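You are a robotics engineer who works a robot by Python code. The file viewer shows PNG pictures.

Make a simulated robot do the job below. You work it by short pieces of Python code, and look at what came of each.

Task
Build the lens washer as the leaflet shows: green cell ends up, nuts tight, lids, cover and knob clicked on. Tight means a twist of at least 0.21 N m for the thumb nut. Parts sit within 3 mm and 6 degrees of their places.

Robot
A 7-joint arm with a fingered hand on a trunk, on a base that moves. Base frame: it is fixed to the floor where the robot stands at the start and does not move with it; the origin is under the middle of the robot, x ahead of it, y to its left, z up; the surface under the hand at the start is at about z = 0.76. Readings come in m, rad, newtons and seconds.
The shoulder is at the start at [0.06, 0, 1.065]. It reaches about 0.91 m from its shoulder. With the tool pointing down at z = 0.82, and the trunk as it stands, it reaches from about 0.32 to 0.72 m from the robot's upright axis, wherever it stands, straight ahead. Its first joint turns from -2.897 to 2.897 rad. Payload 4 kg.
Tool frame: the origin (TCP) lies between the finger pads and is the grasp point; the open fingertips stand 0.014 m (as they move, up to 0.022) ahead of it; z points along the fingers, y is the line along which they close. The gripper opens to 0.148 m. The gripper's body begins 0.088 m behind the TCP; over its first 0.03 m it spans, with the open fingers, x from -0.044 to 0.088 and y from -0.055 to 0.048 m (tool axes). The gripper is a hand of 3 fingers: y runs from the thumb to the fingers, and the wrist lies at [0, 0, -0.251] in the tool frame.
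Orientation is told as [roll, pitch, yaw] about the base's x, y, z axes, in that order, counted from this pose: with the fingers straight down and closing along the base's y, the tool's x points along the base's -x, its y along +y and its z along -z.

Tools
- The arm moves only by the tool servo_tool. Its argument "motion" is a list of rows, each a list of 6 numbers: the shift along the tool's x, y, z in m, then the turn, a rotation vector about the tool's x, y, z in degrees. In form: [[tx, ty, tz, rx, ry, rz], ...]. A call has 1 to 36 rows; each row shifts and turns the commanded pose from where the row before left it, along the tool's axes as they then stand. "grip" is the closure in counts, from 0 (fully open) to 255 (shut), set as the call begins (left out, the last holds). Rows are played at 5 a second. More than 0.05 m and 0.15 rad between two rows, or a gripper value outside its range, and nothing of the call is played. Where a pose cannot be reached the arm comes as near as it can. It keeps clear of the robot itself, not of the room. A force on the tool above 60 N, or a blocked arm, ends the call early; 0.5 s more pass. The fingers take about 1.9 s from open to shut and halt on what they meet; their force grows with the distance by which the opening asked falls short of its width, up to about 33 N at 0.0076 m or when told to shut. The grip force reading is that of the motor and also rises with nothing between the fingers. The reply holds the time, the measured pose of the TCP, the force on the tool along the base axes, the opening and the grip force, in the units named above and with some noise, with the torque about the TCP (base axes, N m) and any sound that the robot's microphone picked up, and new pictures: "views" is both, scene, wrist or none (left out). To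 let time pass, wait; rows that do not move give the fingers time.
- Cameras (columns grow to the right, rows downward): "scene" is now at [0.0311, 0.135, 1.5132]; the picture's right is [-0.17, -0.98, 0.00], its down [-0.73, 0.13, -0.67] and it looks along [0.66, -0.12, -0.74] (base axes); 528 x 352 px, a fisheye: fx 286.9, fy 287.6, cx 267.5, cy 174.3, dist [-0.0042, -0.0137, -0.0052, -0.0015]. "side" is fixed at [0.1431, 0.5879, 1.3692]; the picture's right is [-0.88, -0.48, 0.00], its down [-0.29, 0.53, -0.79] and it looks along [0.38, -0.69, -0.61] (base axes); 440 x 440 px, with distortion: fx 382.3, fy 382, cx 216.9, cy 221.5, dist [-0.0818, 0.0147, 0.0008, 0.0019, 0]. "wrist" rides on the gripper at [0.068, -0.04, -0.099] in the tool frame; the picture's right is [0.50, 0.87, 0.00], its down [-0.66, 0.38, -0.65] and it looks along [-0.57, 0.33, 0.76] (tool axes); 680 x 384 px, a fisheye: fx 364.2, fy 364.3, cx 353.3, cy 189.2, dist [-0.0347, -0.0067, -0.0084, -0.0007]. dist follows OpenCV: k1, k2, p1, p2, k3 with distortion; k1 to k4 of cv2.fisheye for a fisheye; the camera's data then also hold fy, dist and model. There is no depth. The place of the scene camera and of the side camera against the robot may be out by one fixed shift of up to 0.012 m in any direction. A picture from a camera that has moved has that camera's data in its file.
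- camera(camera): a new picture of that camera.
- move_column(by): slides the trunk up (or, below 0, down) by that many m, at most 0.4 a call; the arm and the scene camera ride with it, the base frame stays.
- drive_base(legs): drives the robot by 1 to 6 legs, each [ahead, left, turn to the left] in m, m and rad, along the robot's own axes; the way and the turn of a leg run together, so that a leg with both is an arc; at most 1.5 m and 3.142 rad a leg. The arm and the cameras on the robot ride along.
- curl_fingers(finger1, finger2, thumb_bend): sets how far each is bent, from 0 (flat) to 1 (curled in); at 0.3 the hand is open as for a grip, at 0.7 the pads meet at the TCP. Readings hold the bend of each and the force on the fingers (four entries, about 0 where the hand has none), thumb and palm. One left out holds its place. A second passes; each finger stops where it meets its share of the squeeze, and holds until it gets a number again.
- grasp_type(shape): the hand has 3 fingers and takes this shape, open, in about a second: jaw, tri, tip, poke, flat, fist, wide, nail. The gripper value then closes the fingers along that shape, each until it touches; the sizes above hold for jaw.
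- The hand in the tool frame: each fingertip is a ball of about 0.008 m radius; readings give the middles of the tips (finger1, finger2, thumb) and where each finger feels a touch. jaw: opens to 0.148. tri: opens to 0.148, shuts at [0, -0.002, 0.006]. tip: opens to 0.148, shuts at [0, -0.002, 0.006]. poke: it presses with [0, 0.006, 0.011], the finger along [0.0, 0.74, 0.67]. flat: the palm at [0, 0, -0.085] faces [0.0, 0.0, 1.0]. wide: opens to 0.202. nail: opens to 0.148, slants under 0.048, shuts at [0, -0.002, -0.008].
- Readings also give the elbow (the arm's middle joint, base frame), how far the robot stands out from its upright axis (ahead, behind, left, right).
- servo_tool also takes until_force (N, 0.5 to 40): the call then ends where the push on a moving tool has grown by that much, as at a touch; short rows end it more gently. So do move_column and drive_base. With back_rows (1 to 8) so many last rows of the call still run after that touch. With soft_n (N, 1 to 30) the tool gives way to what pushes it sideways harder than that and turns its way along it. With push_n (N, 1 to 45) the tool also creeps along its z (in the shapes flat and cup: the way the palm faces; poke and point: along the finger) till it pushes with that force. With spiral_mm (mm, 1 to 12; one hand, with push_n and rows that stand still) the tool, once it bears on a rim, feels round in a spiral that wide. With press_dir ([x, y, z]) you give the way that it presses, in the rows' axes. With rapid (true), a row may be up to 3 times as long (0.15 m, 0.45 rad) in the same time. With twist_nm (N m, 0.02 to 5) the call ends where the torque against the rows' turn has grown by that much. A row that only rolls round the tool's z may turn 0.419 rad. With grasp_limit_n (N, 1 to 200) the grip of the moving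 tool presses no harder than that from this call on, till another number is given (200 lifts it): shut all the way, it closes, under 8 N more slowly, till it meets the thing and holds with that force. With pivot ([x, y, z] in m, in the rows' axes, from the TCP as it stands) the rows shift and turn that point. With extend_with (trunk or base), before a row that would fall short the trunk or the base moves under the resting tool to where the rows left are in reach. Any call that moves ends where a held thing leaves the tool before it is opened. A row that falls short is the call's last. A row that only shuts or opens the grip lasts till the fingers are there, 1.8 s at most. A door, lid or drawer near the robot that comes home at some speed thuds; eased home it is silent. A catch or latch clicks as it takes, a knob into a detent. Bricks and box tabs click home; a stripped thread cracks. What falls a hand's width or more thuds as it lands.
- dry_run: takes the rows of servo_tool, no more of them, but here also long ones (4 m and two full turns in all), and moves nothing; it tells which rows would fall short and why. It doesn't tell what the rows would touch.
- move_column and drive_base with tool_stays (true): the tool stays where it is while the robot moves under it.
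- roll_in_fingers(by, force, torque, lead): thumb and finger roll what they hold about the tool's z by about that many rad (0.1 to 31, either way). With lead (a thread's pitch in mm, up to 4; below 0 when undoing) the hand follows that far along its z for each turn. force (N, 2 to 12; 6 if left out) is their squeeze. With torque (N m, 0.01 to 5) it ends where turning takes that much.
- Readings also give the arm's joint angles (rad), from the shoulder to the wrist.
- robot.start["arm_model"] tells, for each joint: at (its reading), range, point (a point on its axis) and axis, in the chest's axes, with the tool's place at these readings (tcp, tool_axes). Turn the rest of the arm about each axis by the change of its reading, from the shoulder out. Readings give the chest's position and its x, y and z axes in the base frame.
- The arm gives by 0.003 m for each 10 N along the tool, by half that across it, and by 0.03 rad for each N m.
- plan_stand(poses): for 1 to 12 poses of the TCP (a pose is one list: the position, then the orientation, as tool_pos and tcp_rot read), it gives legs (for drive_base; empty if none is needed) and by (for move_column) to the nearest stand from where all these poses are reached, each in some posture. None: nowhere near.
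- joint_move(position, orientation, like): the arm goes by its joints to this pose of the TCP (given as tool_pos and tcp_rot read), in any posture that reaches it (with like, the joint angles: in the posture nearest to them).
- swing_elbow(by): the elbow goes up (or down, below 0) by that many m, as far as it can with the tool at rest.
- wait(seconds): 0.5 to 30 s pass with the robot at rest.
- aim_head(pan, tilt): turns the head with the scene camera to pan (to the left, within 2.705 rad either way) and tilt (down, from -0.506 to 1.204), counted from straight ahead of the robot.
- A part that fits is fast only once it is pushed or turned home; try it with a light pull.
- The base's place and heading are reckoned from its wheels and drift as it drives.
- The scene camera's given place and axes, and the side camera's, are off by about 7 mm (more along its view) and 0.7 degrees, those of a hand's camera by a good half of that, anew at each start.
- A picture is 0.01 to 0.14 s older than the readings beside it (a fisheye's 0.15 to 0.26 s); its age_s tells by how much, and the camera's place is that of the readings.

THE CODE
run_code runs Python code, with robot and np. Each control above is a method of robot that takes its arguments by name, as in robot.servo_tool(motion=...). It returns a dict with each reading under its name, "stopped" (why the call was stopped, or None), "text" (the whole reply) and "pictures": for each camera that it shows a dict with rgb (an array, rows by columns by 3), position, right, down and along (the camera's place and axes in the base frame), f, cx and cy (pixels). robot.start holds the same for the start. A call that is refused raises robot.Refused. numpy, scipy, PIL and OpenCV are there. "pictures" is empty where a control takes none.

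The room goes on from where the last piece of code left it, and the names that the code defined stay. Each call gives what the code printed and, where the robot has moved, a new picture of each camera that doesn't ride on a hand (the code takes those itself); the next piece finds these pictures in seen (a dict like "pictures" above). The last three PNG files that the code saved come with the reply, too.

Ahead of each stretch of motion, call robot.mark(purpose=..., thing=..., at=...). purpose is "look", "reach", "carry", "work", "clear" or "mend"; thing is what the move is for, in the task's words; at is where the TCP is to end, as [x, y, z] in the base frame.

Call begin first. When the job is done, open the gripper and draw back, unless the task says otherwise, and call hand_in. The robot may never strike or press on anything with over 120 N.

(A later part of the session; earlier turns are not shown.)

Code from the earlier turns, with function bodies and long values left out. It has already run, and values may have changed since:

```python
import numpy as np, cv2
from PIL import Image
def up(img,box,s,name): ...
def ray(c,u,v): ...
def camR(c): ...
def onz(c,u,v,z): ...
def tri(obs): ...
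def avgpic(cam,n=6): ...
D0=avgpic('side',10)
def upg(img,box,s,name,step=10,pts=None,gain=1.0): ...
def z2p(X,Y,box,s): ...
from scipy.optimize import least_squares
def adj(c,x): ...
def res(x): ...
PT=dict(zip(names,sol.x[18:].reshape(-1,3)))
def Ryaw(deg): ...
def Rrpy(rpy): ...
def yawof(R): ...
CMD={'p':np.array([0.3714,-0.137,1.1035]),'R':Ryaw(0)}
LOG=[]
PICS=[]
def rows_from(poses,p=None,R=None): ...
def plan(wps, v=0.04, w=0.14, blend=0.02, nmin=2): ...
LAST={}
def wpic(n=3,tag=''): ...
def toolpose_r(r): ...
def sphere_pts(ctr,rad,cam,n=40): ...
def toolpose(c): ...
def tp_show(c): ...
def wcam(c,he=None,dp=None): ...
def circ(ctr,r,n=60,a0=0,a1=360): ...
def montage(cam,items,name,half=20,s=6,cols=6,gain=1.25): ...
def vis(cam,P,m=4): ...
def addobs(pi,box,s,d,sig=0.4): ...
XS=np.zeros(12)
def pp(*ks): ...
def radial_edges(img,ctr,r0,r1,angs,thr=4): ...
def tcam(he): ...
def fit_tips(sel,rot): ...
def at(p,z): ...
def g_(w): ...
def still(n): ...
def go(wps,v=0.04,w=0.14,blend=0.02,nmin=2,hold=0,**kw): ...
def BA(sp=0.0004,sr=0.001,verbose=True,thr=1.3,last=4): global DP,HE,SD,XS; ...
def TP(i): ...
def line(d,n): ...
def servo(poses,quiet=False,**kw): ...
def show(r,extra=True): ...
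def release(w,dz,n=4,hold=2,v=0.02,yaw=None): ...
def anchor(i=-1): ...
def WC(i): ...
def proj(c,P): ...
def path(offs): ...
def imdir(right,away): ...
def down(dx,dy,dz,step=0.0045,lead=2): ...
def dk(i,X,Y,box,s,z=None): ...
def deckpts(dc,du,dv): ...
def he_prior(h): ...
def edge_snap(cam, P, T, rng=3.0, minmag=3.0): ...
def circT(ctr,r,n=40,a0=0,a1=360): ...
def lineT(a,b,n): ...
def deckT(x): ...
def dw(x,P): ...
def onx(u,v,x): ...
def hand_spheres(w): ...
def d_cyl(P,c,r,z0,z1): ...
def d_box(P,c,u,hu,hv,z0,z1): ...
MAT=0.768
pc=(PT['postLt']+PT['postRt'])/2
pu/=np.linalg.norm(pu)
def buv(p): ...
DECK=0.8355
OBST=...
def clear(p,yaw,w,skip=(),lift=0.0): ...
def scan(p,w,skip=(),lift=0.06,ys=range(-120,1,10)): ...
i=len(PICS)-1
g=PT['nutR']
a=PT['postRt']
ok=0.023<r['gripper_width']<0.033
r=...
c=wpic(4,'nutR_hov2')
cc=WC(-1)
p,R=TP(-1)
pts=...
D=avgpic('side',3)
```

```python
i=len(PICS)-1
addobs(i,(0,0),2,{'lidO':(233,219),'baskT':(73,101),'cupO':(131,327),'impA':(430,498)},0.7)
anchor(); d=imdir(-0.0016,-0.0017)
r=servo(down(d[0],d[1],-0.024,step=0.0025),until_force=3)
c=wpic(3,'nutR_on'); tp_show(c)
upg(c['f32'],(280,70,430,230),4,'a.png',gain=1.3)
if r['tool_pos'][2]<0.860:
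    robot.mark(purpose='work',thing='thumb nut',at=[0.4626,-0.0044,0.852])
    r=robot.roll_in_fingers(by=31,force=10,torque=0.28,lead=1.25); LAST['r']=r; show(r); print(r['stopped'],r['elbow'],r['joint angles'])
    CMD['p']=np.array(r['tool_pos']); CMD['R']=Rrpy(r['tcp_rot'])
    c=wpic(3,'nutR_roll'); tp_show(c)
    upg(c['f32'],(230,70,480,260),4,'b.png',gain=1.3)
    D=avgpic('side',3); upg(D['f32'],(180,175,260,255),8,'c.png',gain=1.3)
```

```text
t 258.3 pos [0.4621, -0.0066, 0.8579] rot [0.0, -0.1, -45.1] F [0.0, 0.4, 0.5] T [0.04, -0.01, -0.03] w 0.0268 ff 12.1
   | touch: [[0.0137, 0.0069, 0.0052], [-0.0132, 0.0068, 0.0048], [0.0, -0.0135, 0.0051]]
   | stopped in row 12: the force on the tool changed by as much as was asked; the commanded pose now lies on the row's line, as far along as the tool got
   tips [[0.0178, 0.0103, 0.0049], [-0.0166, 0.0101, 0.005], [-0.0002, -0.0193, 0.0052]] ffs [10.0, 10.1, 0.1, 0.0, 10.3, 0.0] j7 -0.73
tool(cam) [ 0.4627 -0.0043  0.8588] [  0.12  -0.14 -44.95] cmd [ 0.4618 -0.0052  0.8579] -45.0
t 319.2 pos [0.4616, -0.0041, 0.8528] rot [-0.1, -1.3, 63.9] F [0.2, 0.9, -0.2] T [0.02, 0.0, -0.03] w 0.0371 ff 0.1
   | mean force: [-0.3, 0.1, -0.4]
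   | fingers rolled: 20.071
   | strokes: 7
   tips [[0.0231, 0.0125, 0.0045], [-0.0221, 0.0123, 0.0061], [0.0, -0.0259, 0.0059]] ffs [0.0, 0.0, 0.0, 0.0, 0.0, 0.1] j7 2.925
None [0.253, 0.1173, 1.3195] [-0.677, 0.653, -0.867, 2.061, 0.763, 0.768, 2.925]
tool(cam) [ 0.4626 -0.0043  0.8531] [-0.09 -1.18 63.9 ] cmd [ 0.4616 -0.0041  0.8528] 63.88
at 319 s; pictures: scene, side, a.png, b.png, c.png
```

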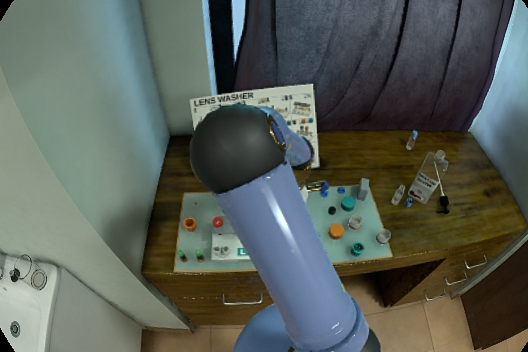

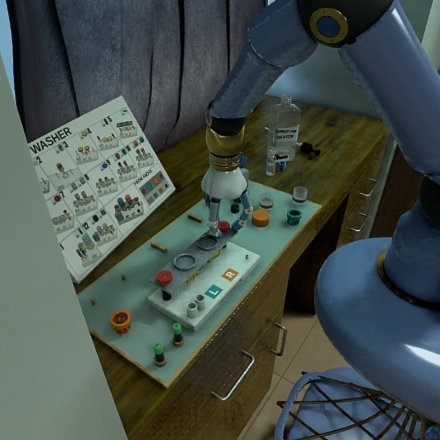

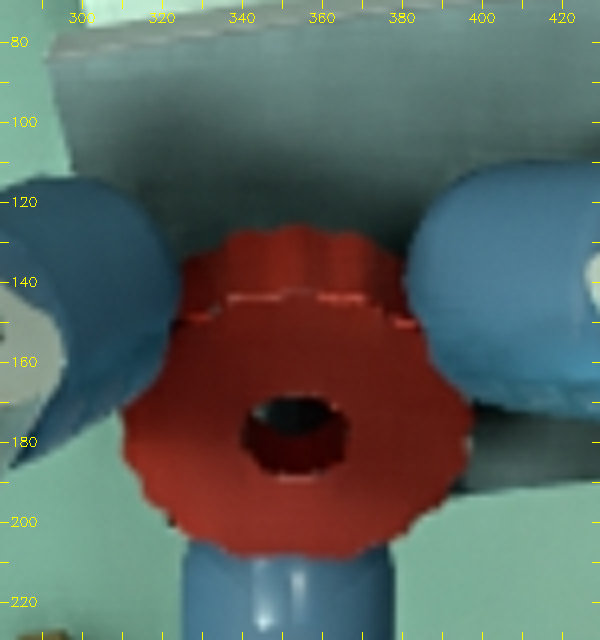

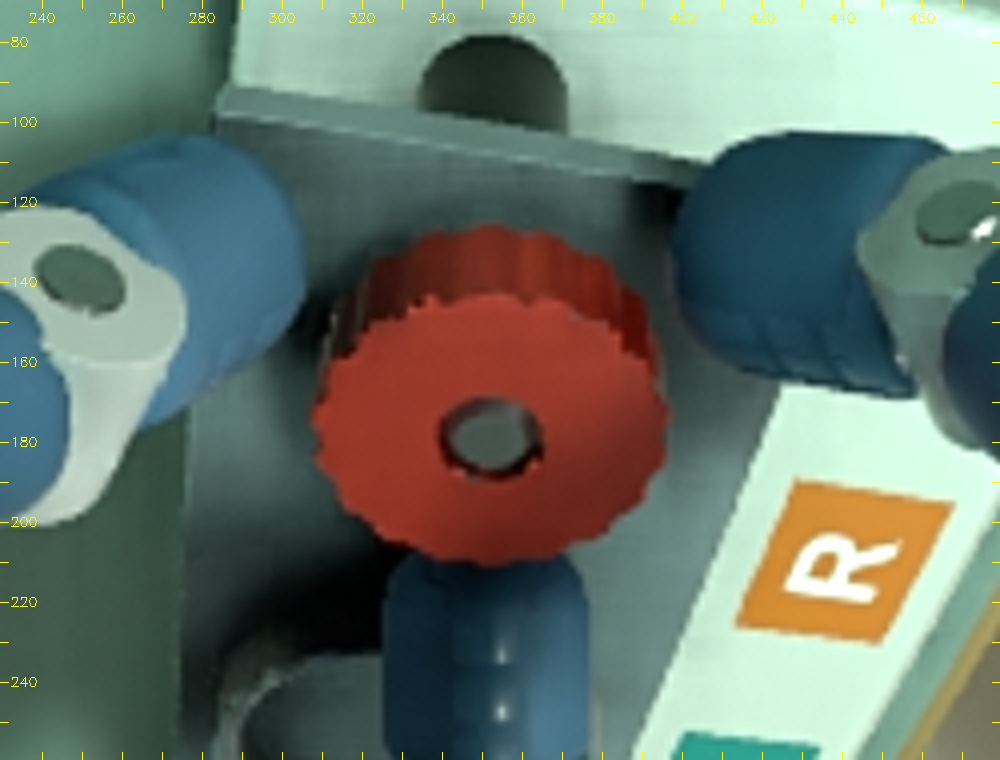

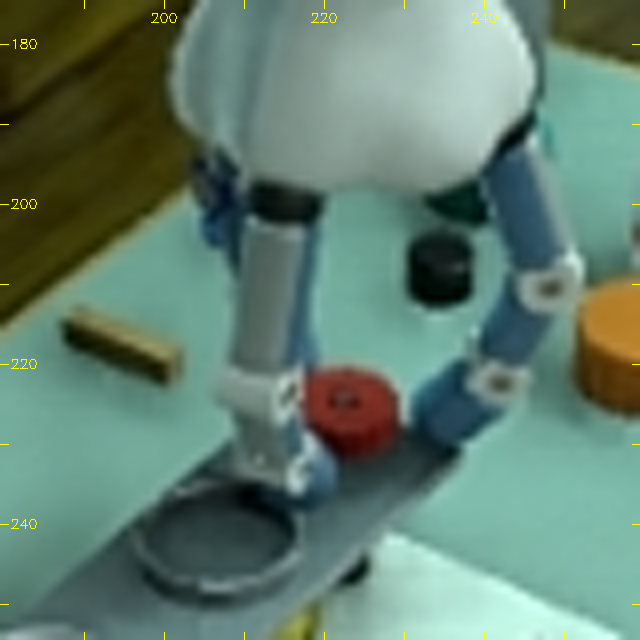

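```python
r=robot.roll_in_fingers(by=16,force=10,torque=0.28,lead=1.25); LAST['r']=r; show(r); print(r['stopped'],r['elbow'],r['joint angles'])
CMD['p']=np.array(r['tool_pos']); CMD['R']=Rrpy(r['tcp_rot'])
c=wpic(3,'nutR_roll2'); tp_show(c)
upg(c['f32'],(230,70,480,260),4,'b.png',gain=1.3)
D=avgpic('side',3); upg(D['f32'],(140,175,260,305),7,'c.png',gain=1.3)
```

```text
t 399.4 pos [0.4628, -0.0128, 0.8682] rot [1.1, -0.5, -103.1] F [-0.8, 0.4, -0.2] T [-0.05, 0.02, 0.04] w 0.0 ff 9.8
   | mean force: [0.18, 0.11, 0.57]
   | fingers rolled: 9.512
   | strokes: 6
   | stopped: the grip shut on nothing
   tips [[0.0065, 0.0044, 0.0068], [-0.0039, 0.0055, 0.0069], [0.0004, -0.0053, 0.0063]] ffs [0.0, 0.0, 0.0, 0.0, 0.1, 0.0] j7 -0.681
the grip shut on nothing [0.2549, 0.1991, 1.2616] [-0.935, 0.93, -1.286, 2.068, 1.08, 1.045, -0.681]
tool(cam) [ 0.4612 -0.0112  0.8685] [   1.31   -0.56 -103.14] cmd [ 0.4628 -0.0128  0.8682] -103.08
at 399 s; pictures: scene, side, b.png, c.png
```

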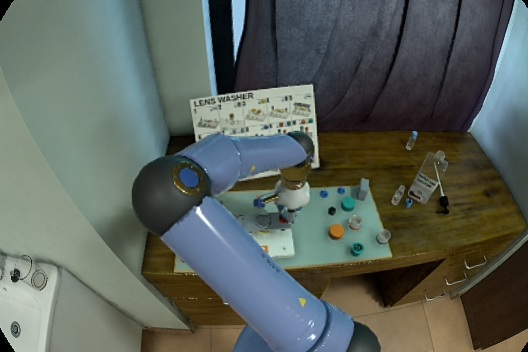

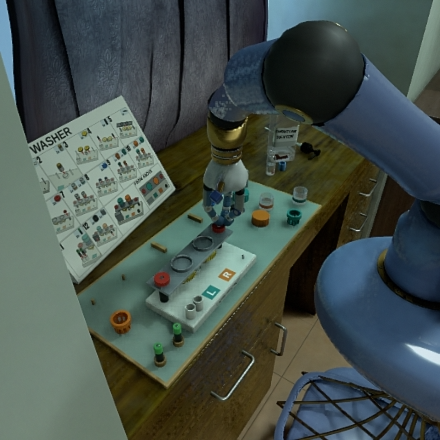

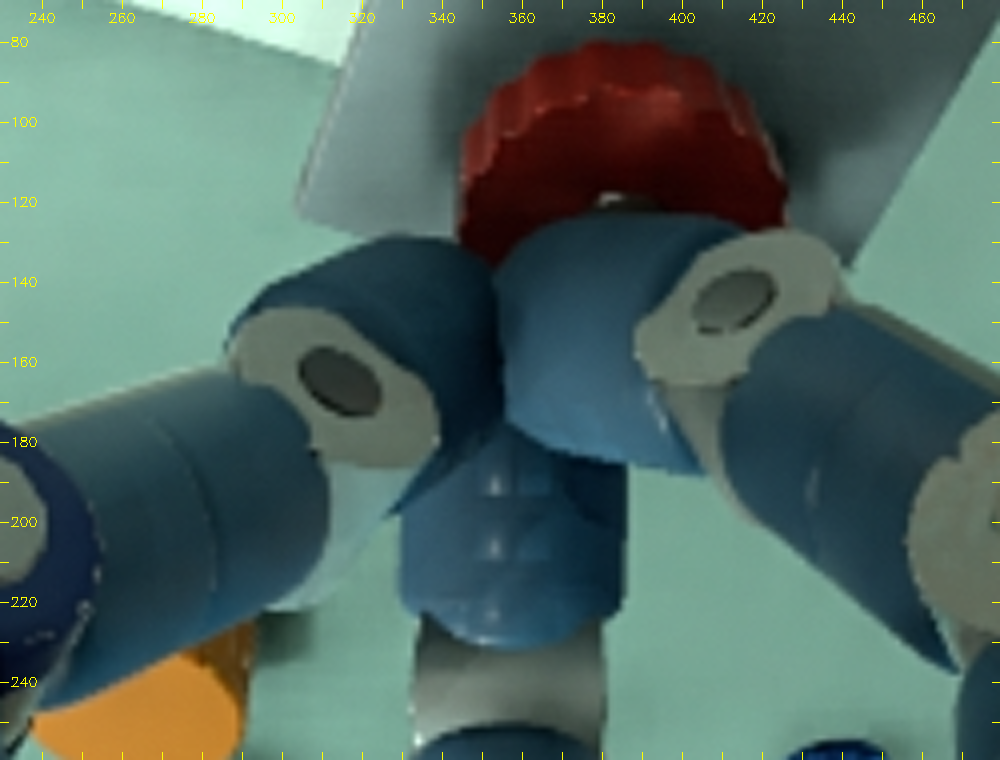

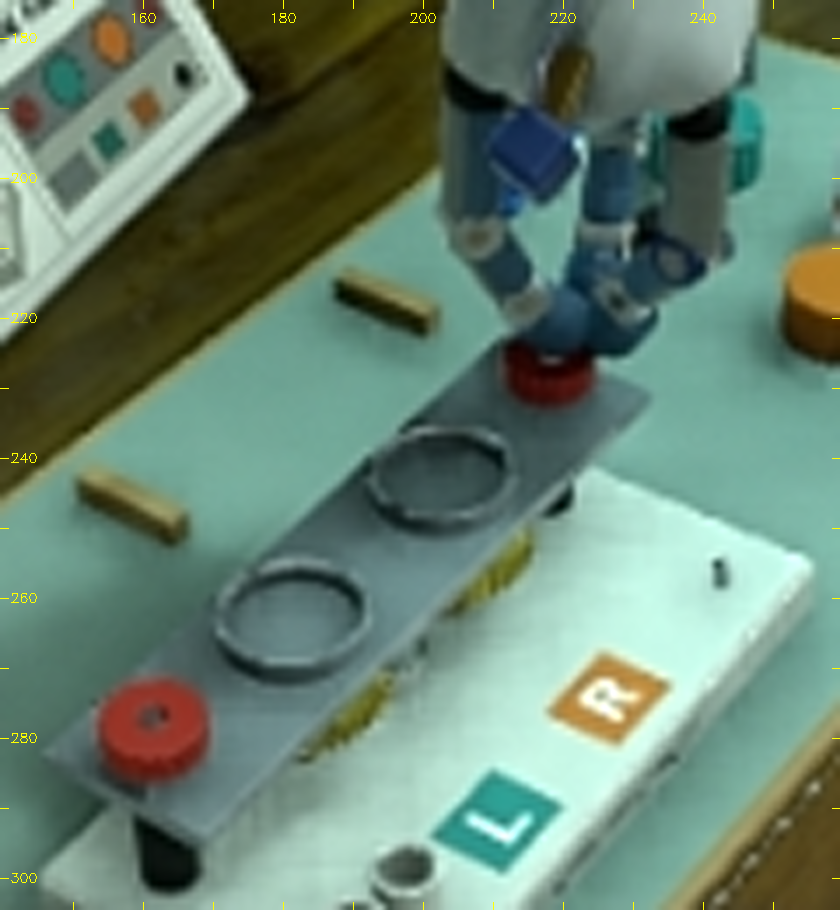

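```python
print(LOG[-1]['text'] if False else r['text'])
Sx=avgpic('scene',3); D=avgpic('side',6)
upg(D['f32'],(70,155,330,390),6,'a.png',gain=1.4)
c=PICS[-1]; cc=WC(-1)
upg(c['f32'],(0,0,680,384),2,'b.png',gain=1.3,step=20,pts=np.vstack([proj(cc,PT[k])[None] for k in PT]))
df=np.abs(D['f32']-D0['f32']).sum(2); Image.fromarray(cv2.resize(np.clip(df*2,0,255).astype(np.uint8),None,fx=2,fy=2)).save('c.png')
```

```text
clock: 399.4
tool_pos: [0.4628, -0.0128, 0.8682]
tcp_rot: [0.02, -0.008, -1.799]
force: [-0.8, 0.4, -0.2]
mean force: [0.18, 0.11, 0.57]
torque: [-0.05, 0.02, 0.04]
gripper_width: 0.0
finger_force: 9.8
shape: tip
bend: [0.7, 0.7, 0.7]
finger forces: [0.0, 0.0, 0.0, 0.0, 0.1, 0.0]
fingertips: [[0.0065, 0.0044, 0.0068], [-0.0039, 0.0055, 0.0069], [0.0004, -0.0053, 0.0063]]
joint angles: [-0.935, 0.93, -1.286, 2.068, 1.08, 1.045, -0.681]
elbow: [0.2549, 0.1991, 1.2616]
trunk travel left (down, up): [-0.502, 0.088]
robot x, y, heading: [-0.0007, 0.0018, -0.002]
stands out: [0.511, 0.285, 0.325, 0.261]
chest position: [-0.0009, -0.0009, 1.0653]
chest axes: [[1.0, 0.0, -0.0001], [0.0, 1.0, -0.0001], [0.0001, 0.0001, 1.0]]
head pan, tilt: [-0.175, 0.834]
fingers rolled: 9.512
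strokes: 6
stopped: the grip shut on nothing
at 399 s; pictures: a.png, b.png, c.png
```

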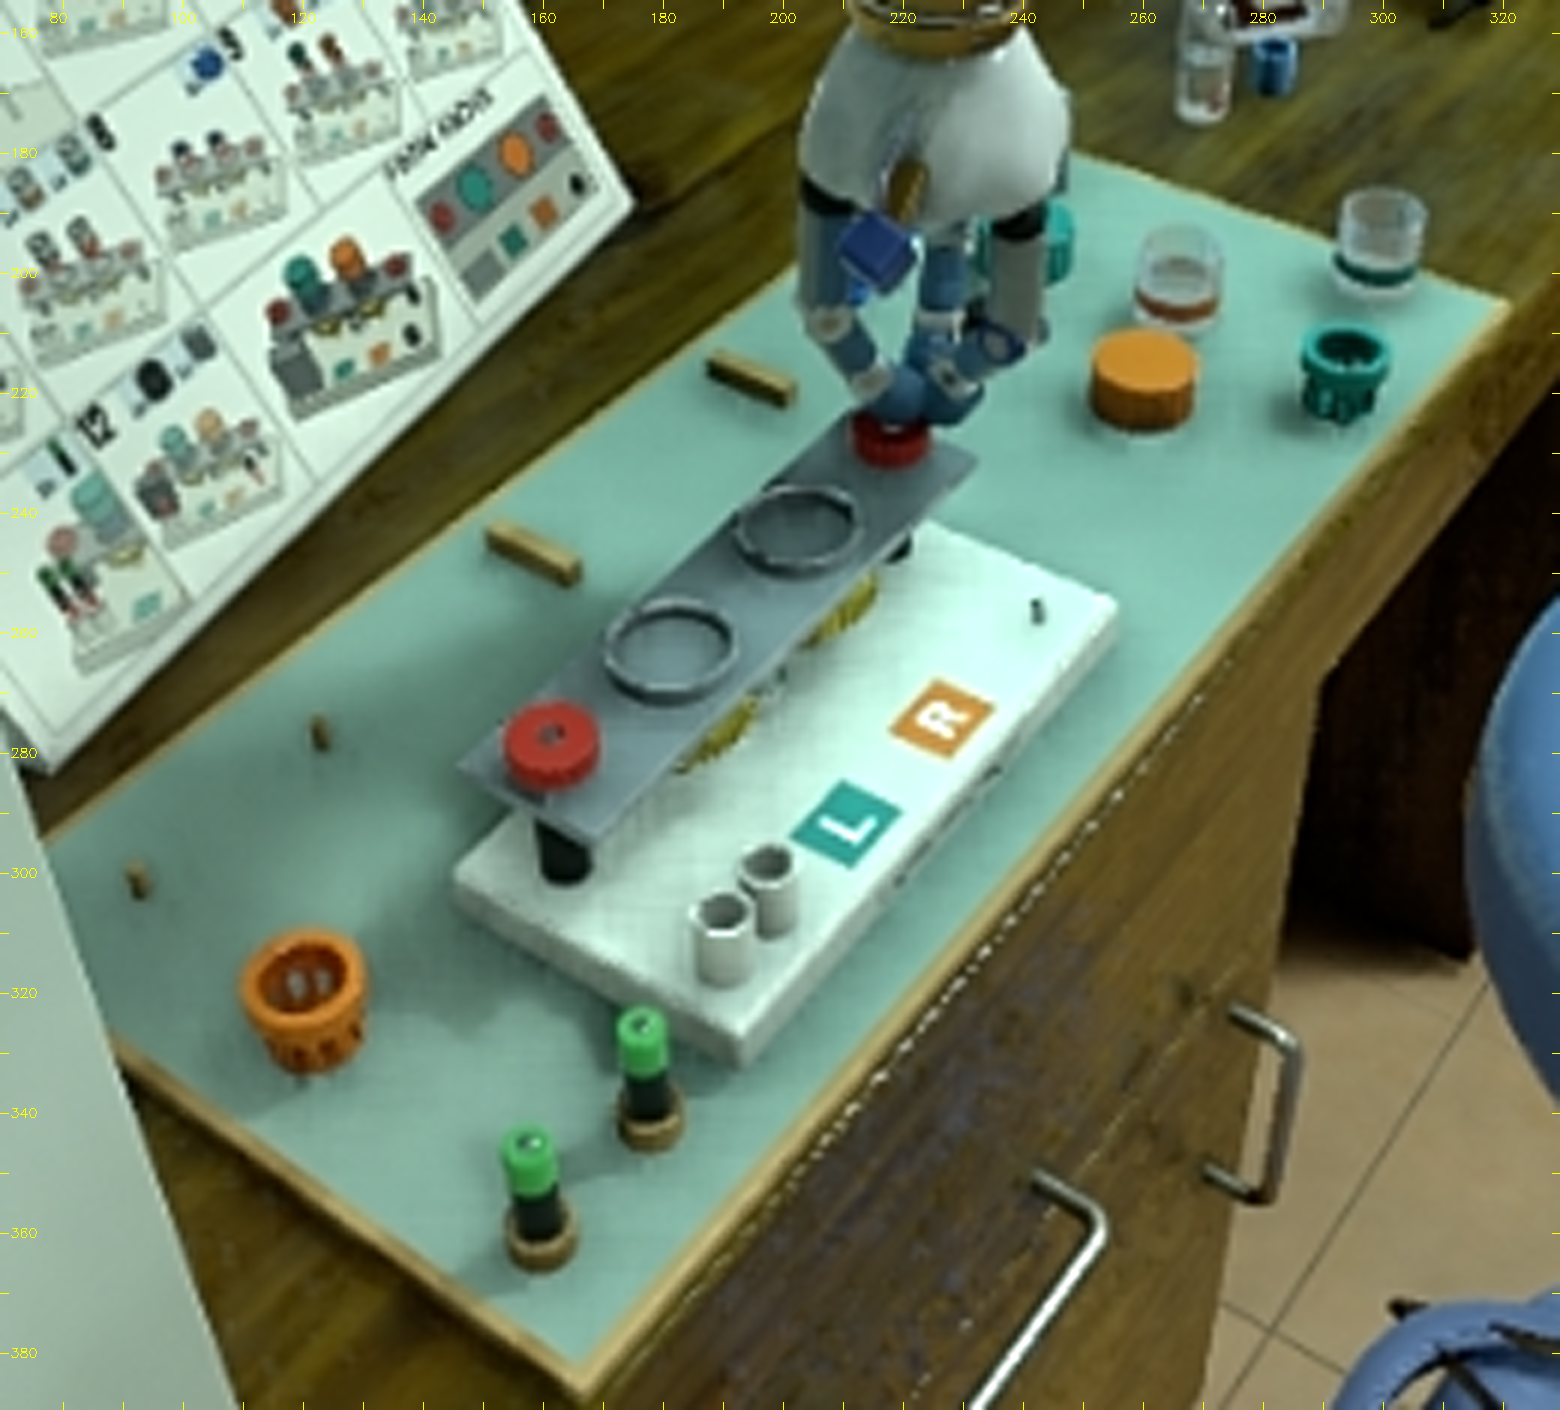

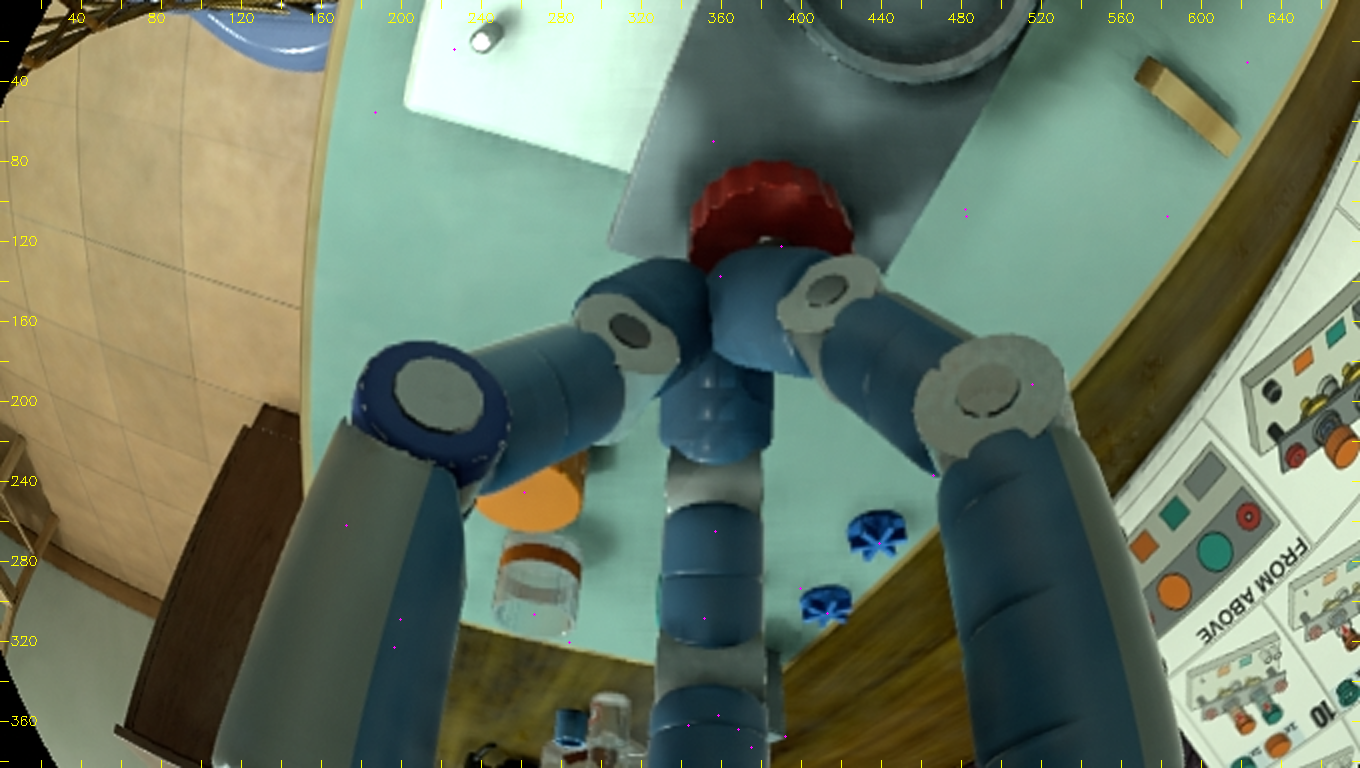

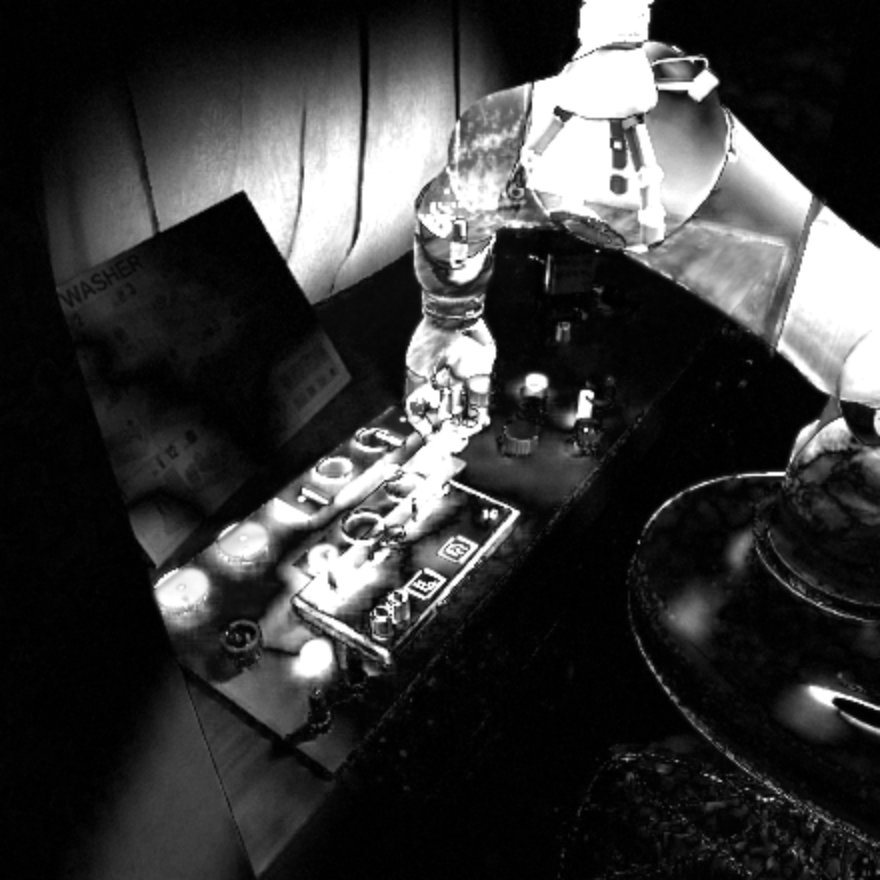

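```python
BPTS={k:np.r_[buv(PT[k]),PT[k][2]] for k in('L','R','Lc1','tubeA','tubeB','cBL','cFL','cFR','cBR','pin','postLt','postRt','postLb','postRb')}
BP=np.array([pc[0],pc[1],np.arctan2(pu[1],pu[0])]); BP0=BP.copy()
def bw(q,bp=None):
    bp=BP if bp is None else bp; q=np.asarray(q,float)
    u=np.array([np.cos(bp[2]),np.sin(bp[2]),0]); v=np.array([u[1],-u[0],0])
    return np.array([bp[0],bp[1],0])+q[...,:1]*u+q[...,1:2]*v+q[...,2:3]*np.array([0,0,1.])
DC=adj(D0,XS[6:])
new={'L':(845,823),'R':(942,719),'tubeA':(722,912),'tubeB':(768,863),'cBL':(453,872),'cFL':(739,1032),'cFR':(1117,603),'pin':(1036,604),'postLt':(552,733)}
old={'L':(861,820),'R':(961,717),'tubeA':(733,903),'tubeB':(780,856),'cBL':(470,859),'cFL':(750,1022),'cFR':(1141,605),'pin':(1062,604),'postLt':(568,720)}
def f(x): return np.concatenate([(proj(DC,bw(BPTS[k],x))-proj(DC,bw(BPTS[k],BP0)))-(np.array(new[k])-old[k])/6 for k in new])
s=least_squares(f,BP0,x_scale=0.01); BP=s.x; print(BP,BP-BP0,np.degrees(BP[2]),np.round(s.fun,2))
print('postR',bw(BPTS['postRt']),'postL',bw(BPTS['postLt']),'pin px',proj(WC(-1),bw(BPTS['pin']))*2)
a=bw(BPTS['postRt'])
robot.mark(purpose='mend',thing='thumb nut',at=[float(a[0]),float(a[1]),0.852])
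r=go([((0.464,-0.009,0.884),-103)],v=0.008,grip=g_(0.040))
r=robot.swing_elbow(by=0.09); LAST['r']=r; show(r); print(r['elbow'],r['joint angles'])
```

```text
[0.47793681 0.09772891 1.49418934] [0.00482374 0.0065621  0.03303953] 85.6107430039604 [-0.01  0.3  -0.13  0.02 -0.11 -0.08 -0.21  0.02 -0.01  0.28  0.36 -0.25
 -0.07 -0.04  0.4  -0.05 -0.18 -0.21]
postR [0.47058208 0.00191076 0.85298033] postL [0.48531451 0.19384618 0.85298068] pin px [486.72033881  37.82437255]
t 400.4 pos [0.4629, -0.0094, 0.8838] rot [0.0, -0.5, -103.2] F [-0.7, -0.4, -0.2] T [-0.02, 0.01, 0.0] w 0.0389 ff 0.1
   tips [[0.0235, 0.0133, 0.0059], [-0.0246, 0.0139, 0.0057], [0.0003, -0.0281, 0.0063]] ffs [0.1, 0.0, 0.0, 0.0, 0.0, 0.0] j7 -0.642
t 401.7 pos [0.4622, -0.0087, 0.8836] rot [0.3, -0.4, -103.1] F [-0.7, -0.3, -0.2] T [0.0, 0.0, 0.01] w 0.0393 ff 0.2
   tips [[0.0235, 0.0133, 0.0059], [-0.0246, 0.0139, 0.0057], [0.0003, -0.0281, 0.0063]] ffs [0.0, 0.0, 0.0, 0.1, 0.0, 0.0] j7 -0.127
[0.2316, 0.0649, 1.3544] [-0.482, 0.482, -0.599, 2.039, 0.387, 0.731, -0.127]
at 402 s; pictures: scene, side
```

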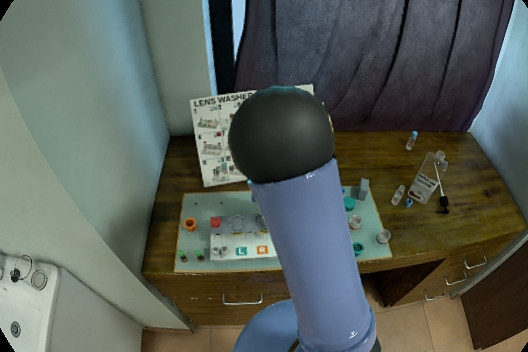

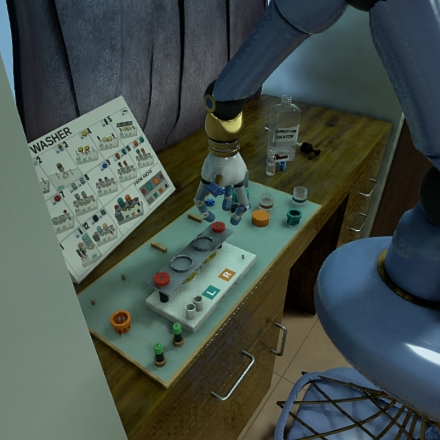

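```python
CMD['p']=np.array(r['tool_pos']); CMD['R']=Rrpy(r['tcp_rot'])
r=go([((a[0],a[1],0.884),-20),((a[0],a[1],0.872),-5)],v=0.02,w=0.145,blend=0.01,hold=3)
print(r['elbow'],r['joint angles'])
c=wpic(4,'nutR_re'); tp_show(c)
cc=WC(-1); p,R=TP(-1)
pts=np.vstack([proj(cc,circ(a,0.003,16)),proj(cc,circ(at(a,DECK+0.016),0.015,24)),proj(cc,at(p,0.853))[None]]+[proj(cc,bw(BPTS[k]))[None] for k in BPTS]+[proj(cc,PT[k])[None] for k in('impA','impB','knob','lidT')])
upg(c['f32'],(0,0,680,384),2,'a.png',gain=1.2,pts=pts,step=20)
upg(c['f32'],(280,70,430,230),6,'b.png',gain=1.3,pts=pts)
```

```text
t 405.2 pos [0.4722, 0.0012, 0.8724] rot [-0.1, 0.2, -5.2] F [0.0, -0.5, 0.6] T [0.01, 0.03, 0.01] w 0.0393 ff 0.0
   | mean force: [0.0, 0.01, 0.01]
   tips [[0.0235, 0.0133, 0.0059], [-0.0246, 0.0139, 0.0057], [0.0003, -0.0281, 0.0063]] ffs [0.0, 0.0, 0.0, 0.0, 0.1, 0.0] j7 -1.566
[0.2414, 0.0181, 1.3503] [-0.127, 0.463, -0.147, 2.009, 0.103, 0.682, -1.566]
tool(cam) [0.4711 0.003  0.8728] [-0.02  0.25 -5.16] cmd [0.4706 0.0019 0.872 ] -5.0
at 405 s; pictures: scene, side, a.png, b.png
```

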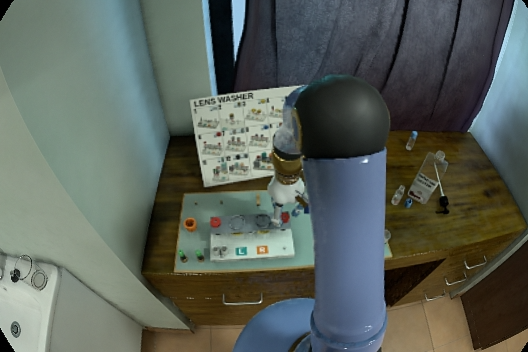

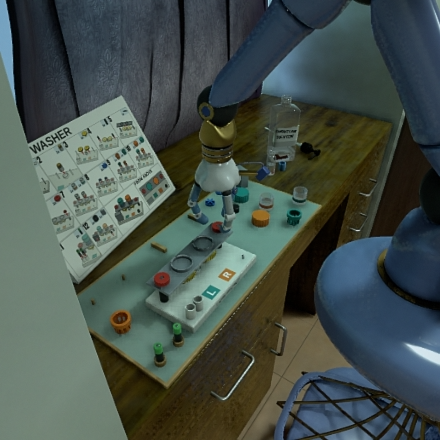

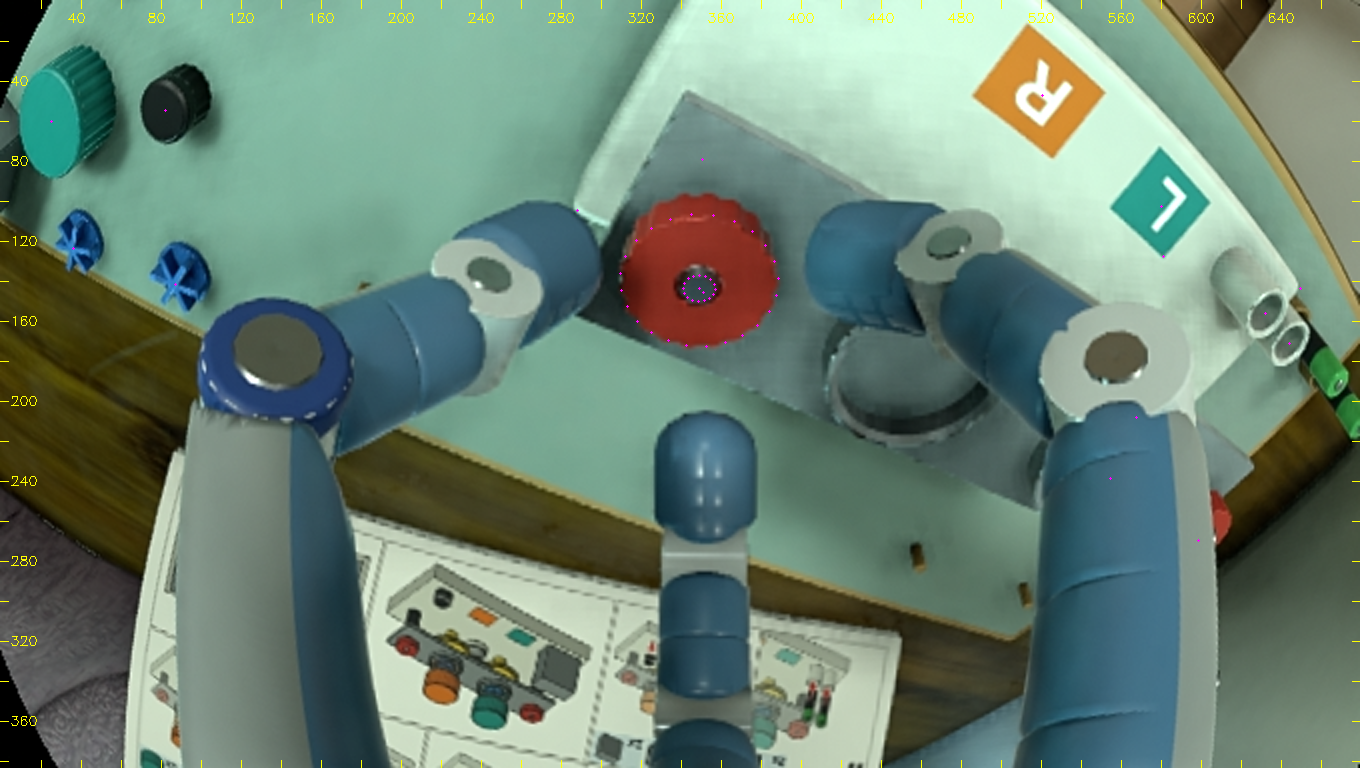

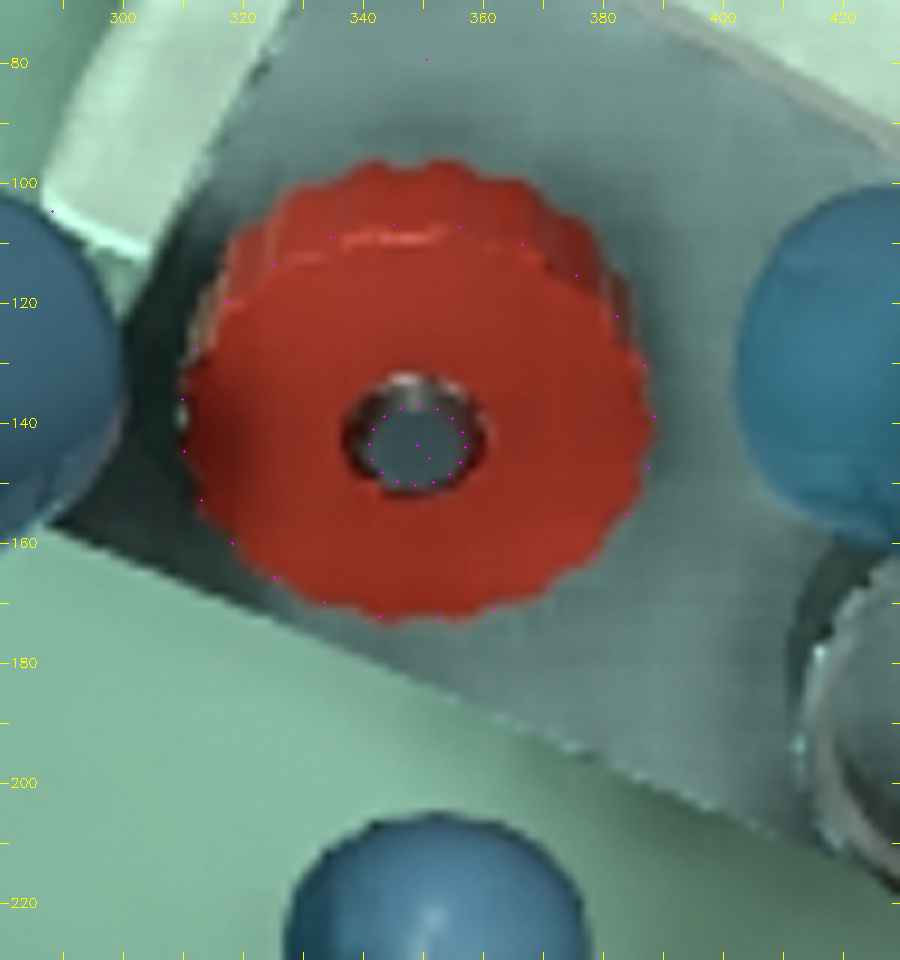

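```python
anchor()
r=go([((a[0],a[1],0.8527),-5)],v=0.008,hold=1)
r=servo(still(3),grip=g_(0.012),grasp_limit_n=20)
robot.mark(purpose='work',thing='thumb nut',at=[float(a[0]),float(a[1]),0.8525])
def twist(total_deg,step_deg):
    n=int(np.ceil(total_deg/step_deg)); y=yawof(CMD['R'])
    return [(CMD['p'].copy(),Ryaw(y-total_deg*(k+1)/n)) for k in range(n)]
r=servo(twist(120,4),twist_nm=0.27)
print(r['elbow'],r['joint angles'])
c=wpic(3,'nutR_tw'); tp_show(c)
upg(c['f32'],(0,0,680,384),2,'a.png',gain=1.2,step=20,pts=np.vstack([proj(WC(-1),bw(BPTS[k]))[None] for k in BPTS]))
```

```text
t 406.5 pos [0.4716, 0.0018, 0.8522] rot [-0.1, 0.2, -5.2] F [0.1, 1.0, -0.2] T [0.0, -0.05, -0.01] w 0.0393 ff 0.0
   tips [[0.0235, 0.0133, 0.0059], [-0.0246, 0.0139, 0.0057], [0.0003, -0.0281, 0.0063]] ffs [0.0, 0.0, 0.0, 0.1, 0.0, 0.0] j7 -1.593
t 408.3 pos [0.472, 0.0014, 0.8505] rot [0.0, 0.3, -5.2] F [1.9, -1.1, -1.5] T [-0.02, -0.01, 0.04] w 0.0242 ff 15.2
   | mean force: [0.8, -0.17, -0.02]
   | touch: [[0.0132, 0.0068, 0.0034], [-0.0125, 0.0068, 0.0038], [0.0006, -0.0161, 0.0053]]
   tips [[0.014, 0.0088, 0.0037], [-0.0132, 0.0091, 0.0041], [0.0001, -0.0178, 0.004]] ffs [8.9, 9.2, 0.0, 0.0, 11.1, 0.0] j7 -1.593
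t 410.6 pos [0.4721, 0.0005, 0.852] rot [0.1, -0.1, -33.9] F [0.1, 0.0, -0.1] T [-0.04, 0.03, 0.34] w 0.0238 ff 20.2
   | touch: [[0.014, 0.0039, 0.0042], [-0.0112, 0.0088, 0.0036], [0.0001, -0.0154, 0.0045]]
   | stopped in row 8: the torque grew by the amount asked; the commanded pose is now the measured one
   tips [[0.0161, 0.005, 0.004], [-0.0134, 0.008, 0.0043], [0.0003, -0.0171, 0.0049]] ffs [17.0, 17.5, 0.0, 0.0, 18.6, 0.1] j7 -1.176
[0.2532, 0.0328, 1.342] [-0.227, 0.517, -0.272, 2.023, 0.229, 0.628, -1.176]
tool(cam) [0.4721 0.0013 0.8521] [  0.09  -0.08 -33.88] cmd [4.721e-01 5.000e-04 8.520e-01] -33.86
at 411 s; pictures: scene, side, a.png
```

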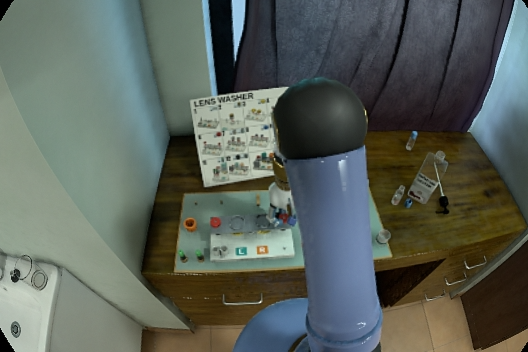

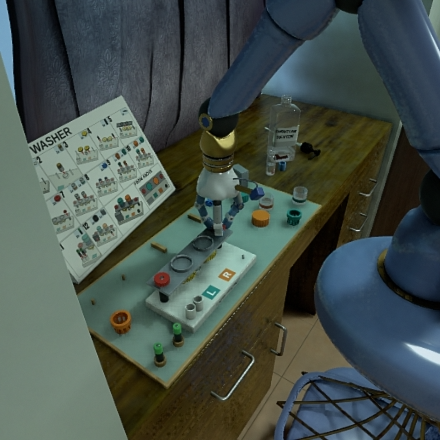

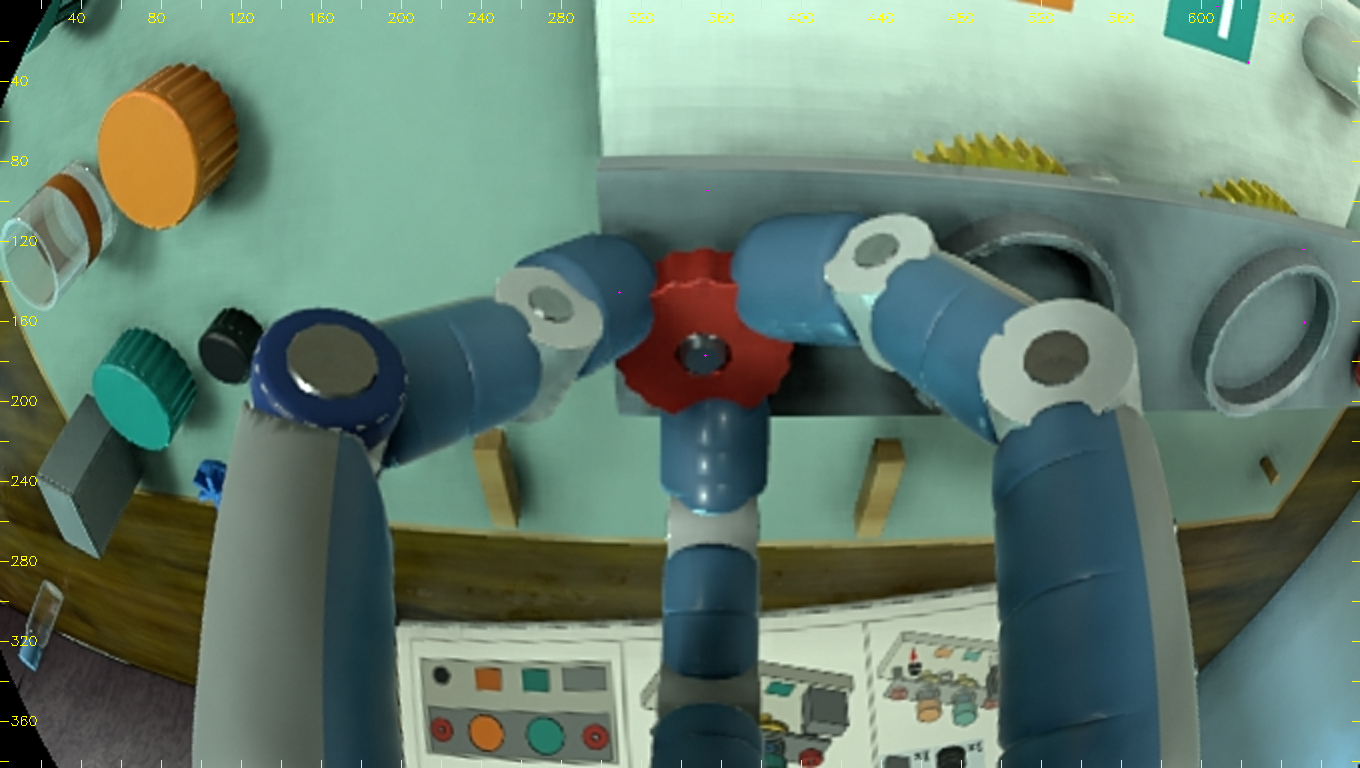

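```python
def base_obst():
    u=np.array([np.cos(BP[2]),np.sin(BP[2]),0])
    OBST.update({'base':('b',bw([0,-0.029,0]),u,0.120,0.060,MAT,0.7911),'deck':('b',bw([0,0,0]),u,0.112,0.028,DECK-0.005,DECK),
     'ringL':('c',bw([0.037,0,0]),0.023,DECK,DECK+0.006),'ringR':('c',bw([-0.037,0,0]),0.023,DECK,DECK+0.006),
     'gearL':('c',bw([0.037,0,0]),0.028,0.814,0.823),'gearR':('c',bw([-0.037,0,0]),0.028,0.814,0.823),
     'tubeA':('c',bw(BPTS['tubeA']),0.0105,0.79,0.8166),'tubeB':('c',bw(BPTS['tubeB']),0.0105,0.79,0.8166)})
    for s_,n_ in((1,'L'),(-1,'R')):
        q=bw([s_*0.096,0,0]); OBST['post'+n_]=('c',q,0.004,0.79,0.853); OBST['sp'+n_]=('c',q,0.009,0.79,0.83); OBST['nut'+n_+'2']=('c',q,0.015,DECK,DECK+0.016)
OBST.pop('nutR',None); base_obst()
g=PT['cupT']
scan(at(g,0.803),0.052,('cupT',),ys=range(-120,1,20))
robot.mark(purpose='clear',thing='thumb nut',at=[0.472,0.001,0.885])
r=servo(path([(0,0,z) for z in (0,0,0,0.005,0.017,0.033)]),grip=g_(0.042))
robot.mark(purpose='reach',thing='teal cup',at=[float(g[0]),float(g[1]),0.803])
r=go([((0.465,-0.03,0.895),-36),((g[0]+0.005,g[1]+0.02,0.885),-60),((g[0],g[1],0.84),-60)],v=0.04,blend=0.03,hold=3,grip=g_(0.052))
c=wpic(4,'cupT_hover'); tp_show(c)
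cc=WC(-1)
pts=np.vstack([proj(cc,circ(g,0.0195,40)),proj(cc,circ(at(g,MAT),0.0195,40))]+[proj(cc,PT[k])[None] for k in('baskT','cupO','lidO','lidT','cov1','cov2','cov3','cov4')])
upg(c['f32'],(0,0,680,384),2,'a.png',gain=1.2,pts=pts,step=20)
upg(c['f32'],(280,30,430,190),6,'b.png',gain=1.2,pts=pts)
```

```text
-120: 29.8 cupO; -100: 27.6 cupO; -80: 33.3 cupO; -60: 30.8 baskT; -40: 30.6 baskT; -20: 37.5 baskT; 0: 29.8 cupO
t 414.0 pos [0.4723, 0.0018, 0.8832] rot [0.1, 0.1, -34.4] F [0.2, 0.2, 0.5] T [0.01, 0.0, 0.0] w 0.0414 ff 0.0
   tips [[0.0251, 0.014, 0.0064], [-0.0235, 0.0138, 0.0046], [0.0003, -0.0281, 0.0052]] ffs [0.0, 0.0, 0.0, 0.0, 0.0, 0.0] j7 -1.138
t 416.8 pos [0.3781, -0.293, 0.8397] rot [-0.1, 0.0, -60.4] F [-0.9, 0.0, 0.4] T [-0.02, -0.02, 0.0] w 0.0507 ff 0.1
   | mean force: [0.04, -0.16, 0.08]
   tips [[0.029, 0.0168, 0.006], [-0.0303, 0.0175, 0.006], [0.0001, -0.0342, 0.0056]] ffs [0.0, 0.0, 0.0, 0.1, 0.0, 0.0] j7 -1.574
tool(cam) [ 0.3795 -0.2917  0.8391] [ -0.1   -0.19 -60.2 ] cmd [ 0.3795 -0.2938  0.84  ] -60.0
at 417 s; pictures: scene, side, a.png, b.png
```

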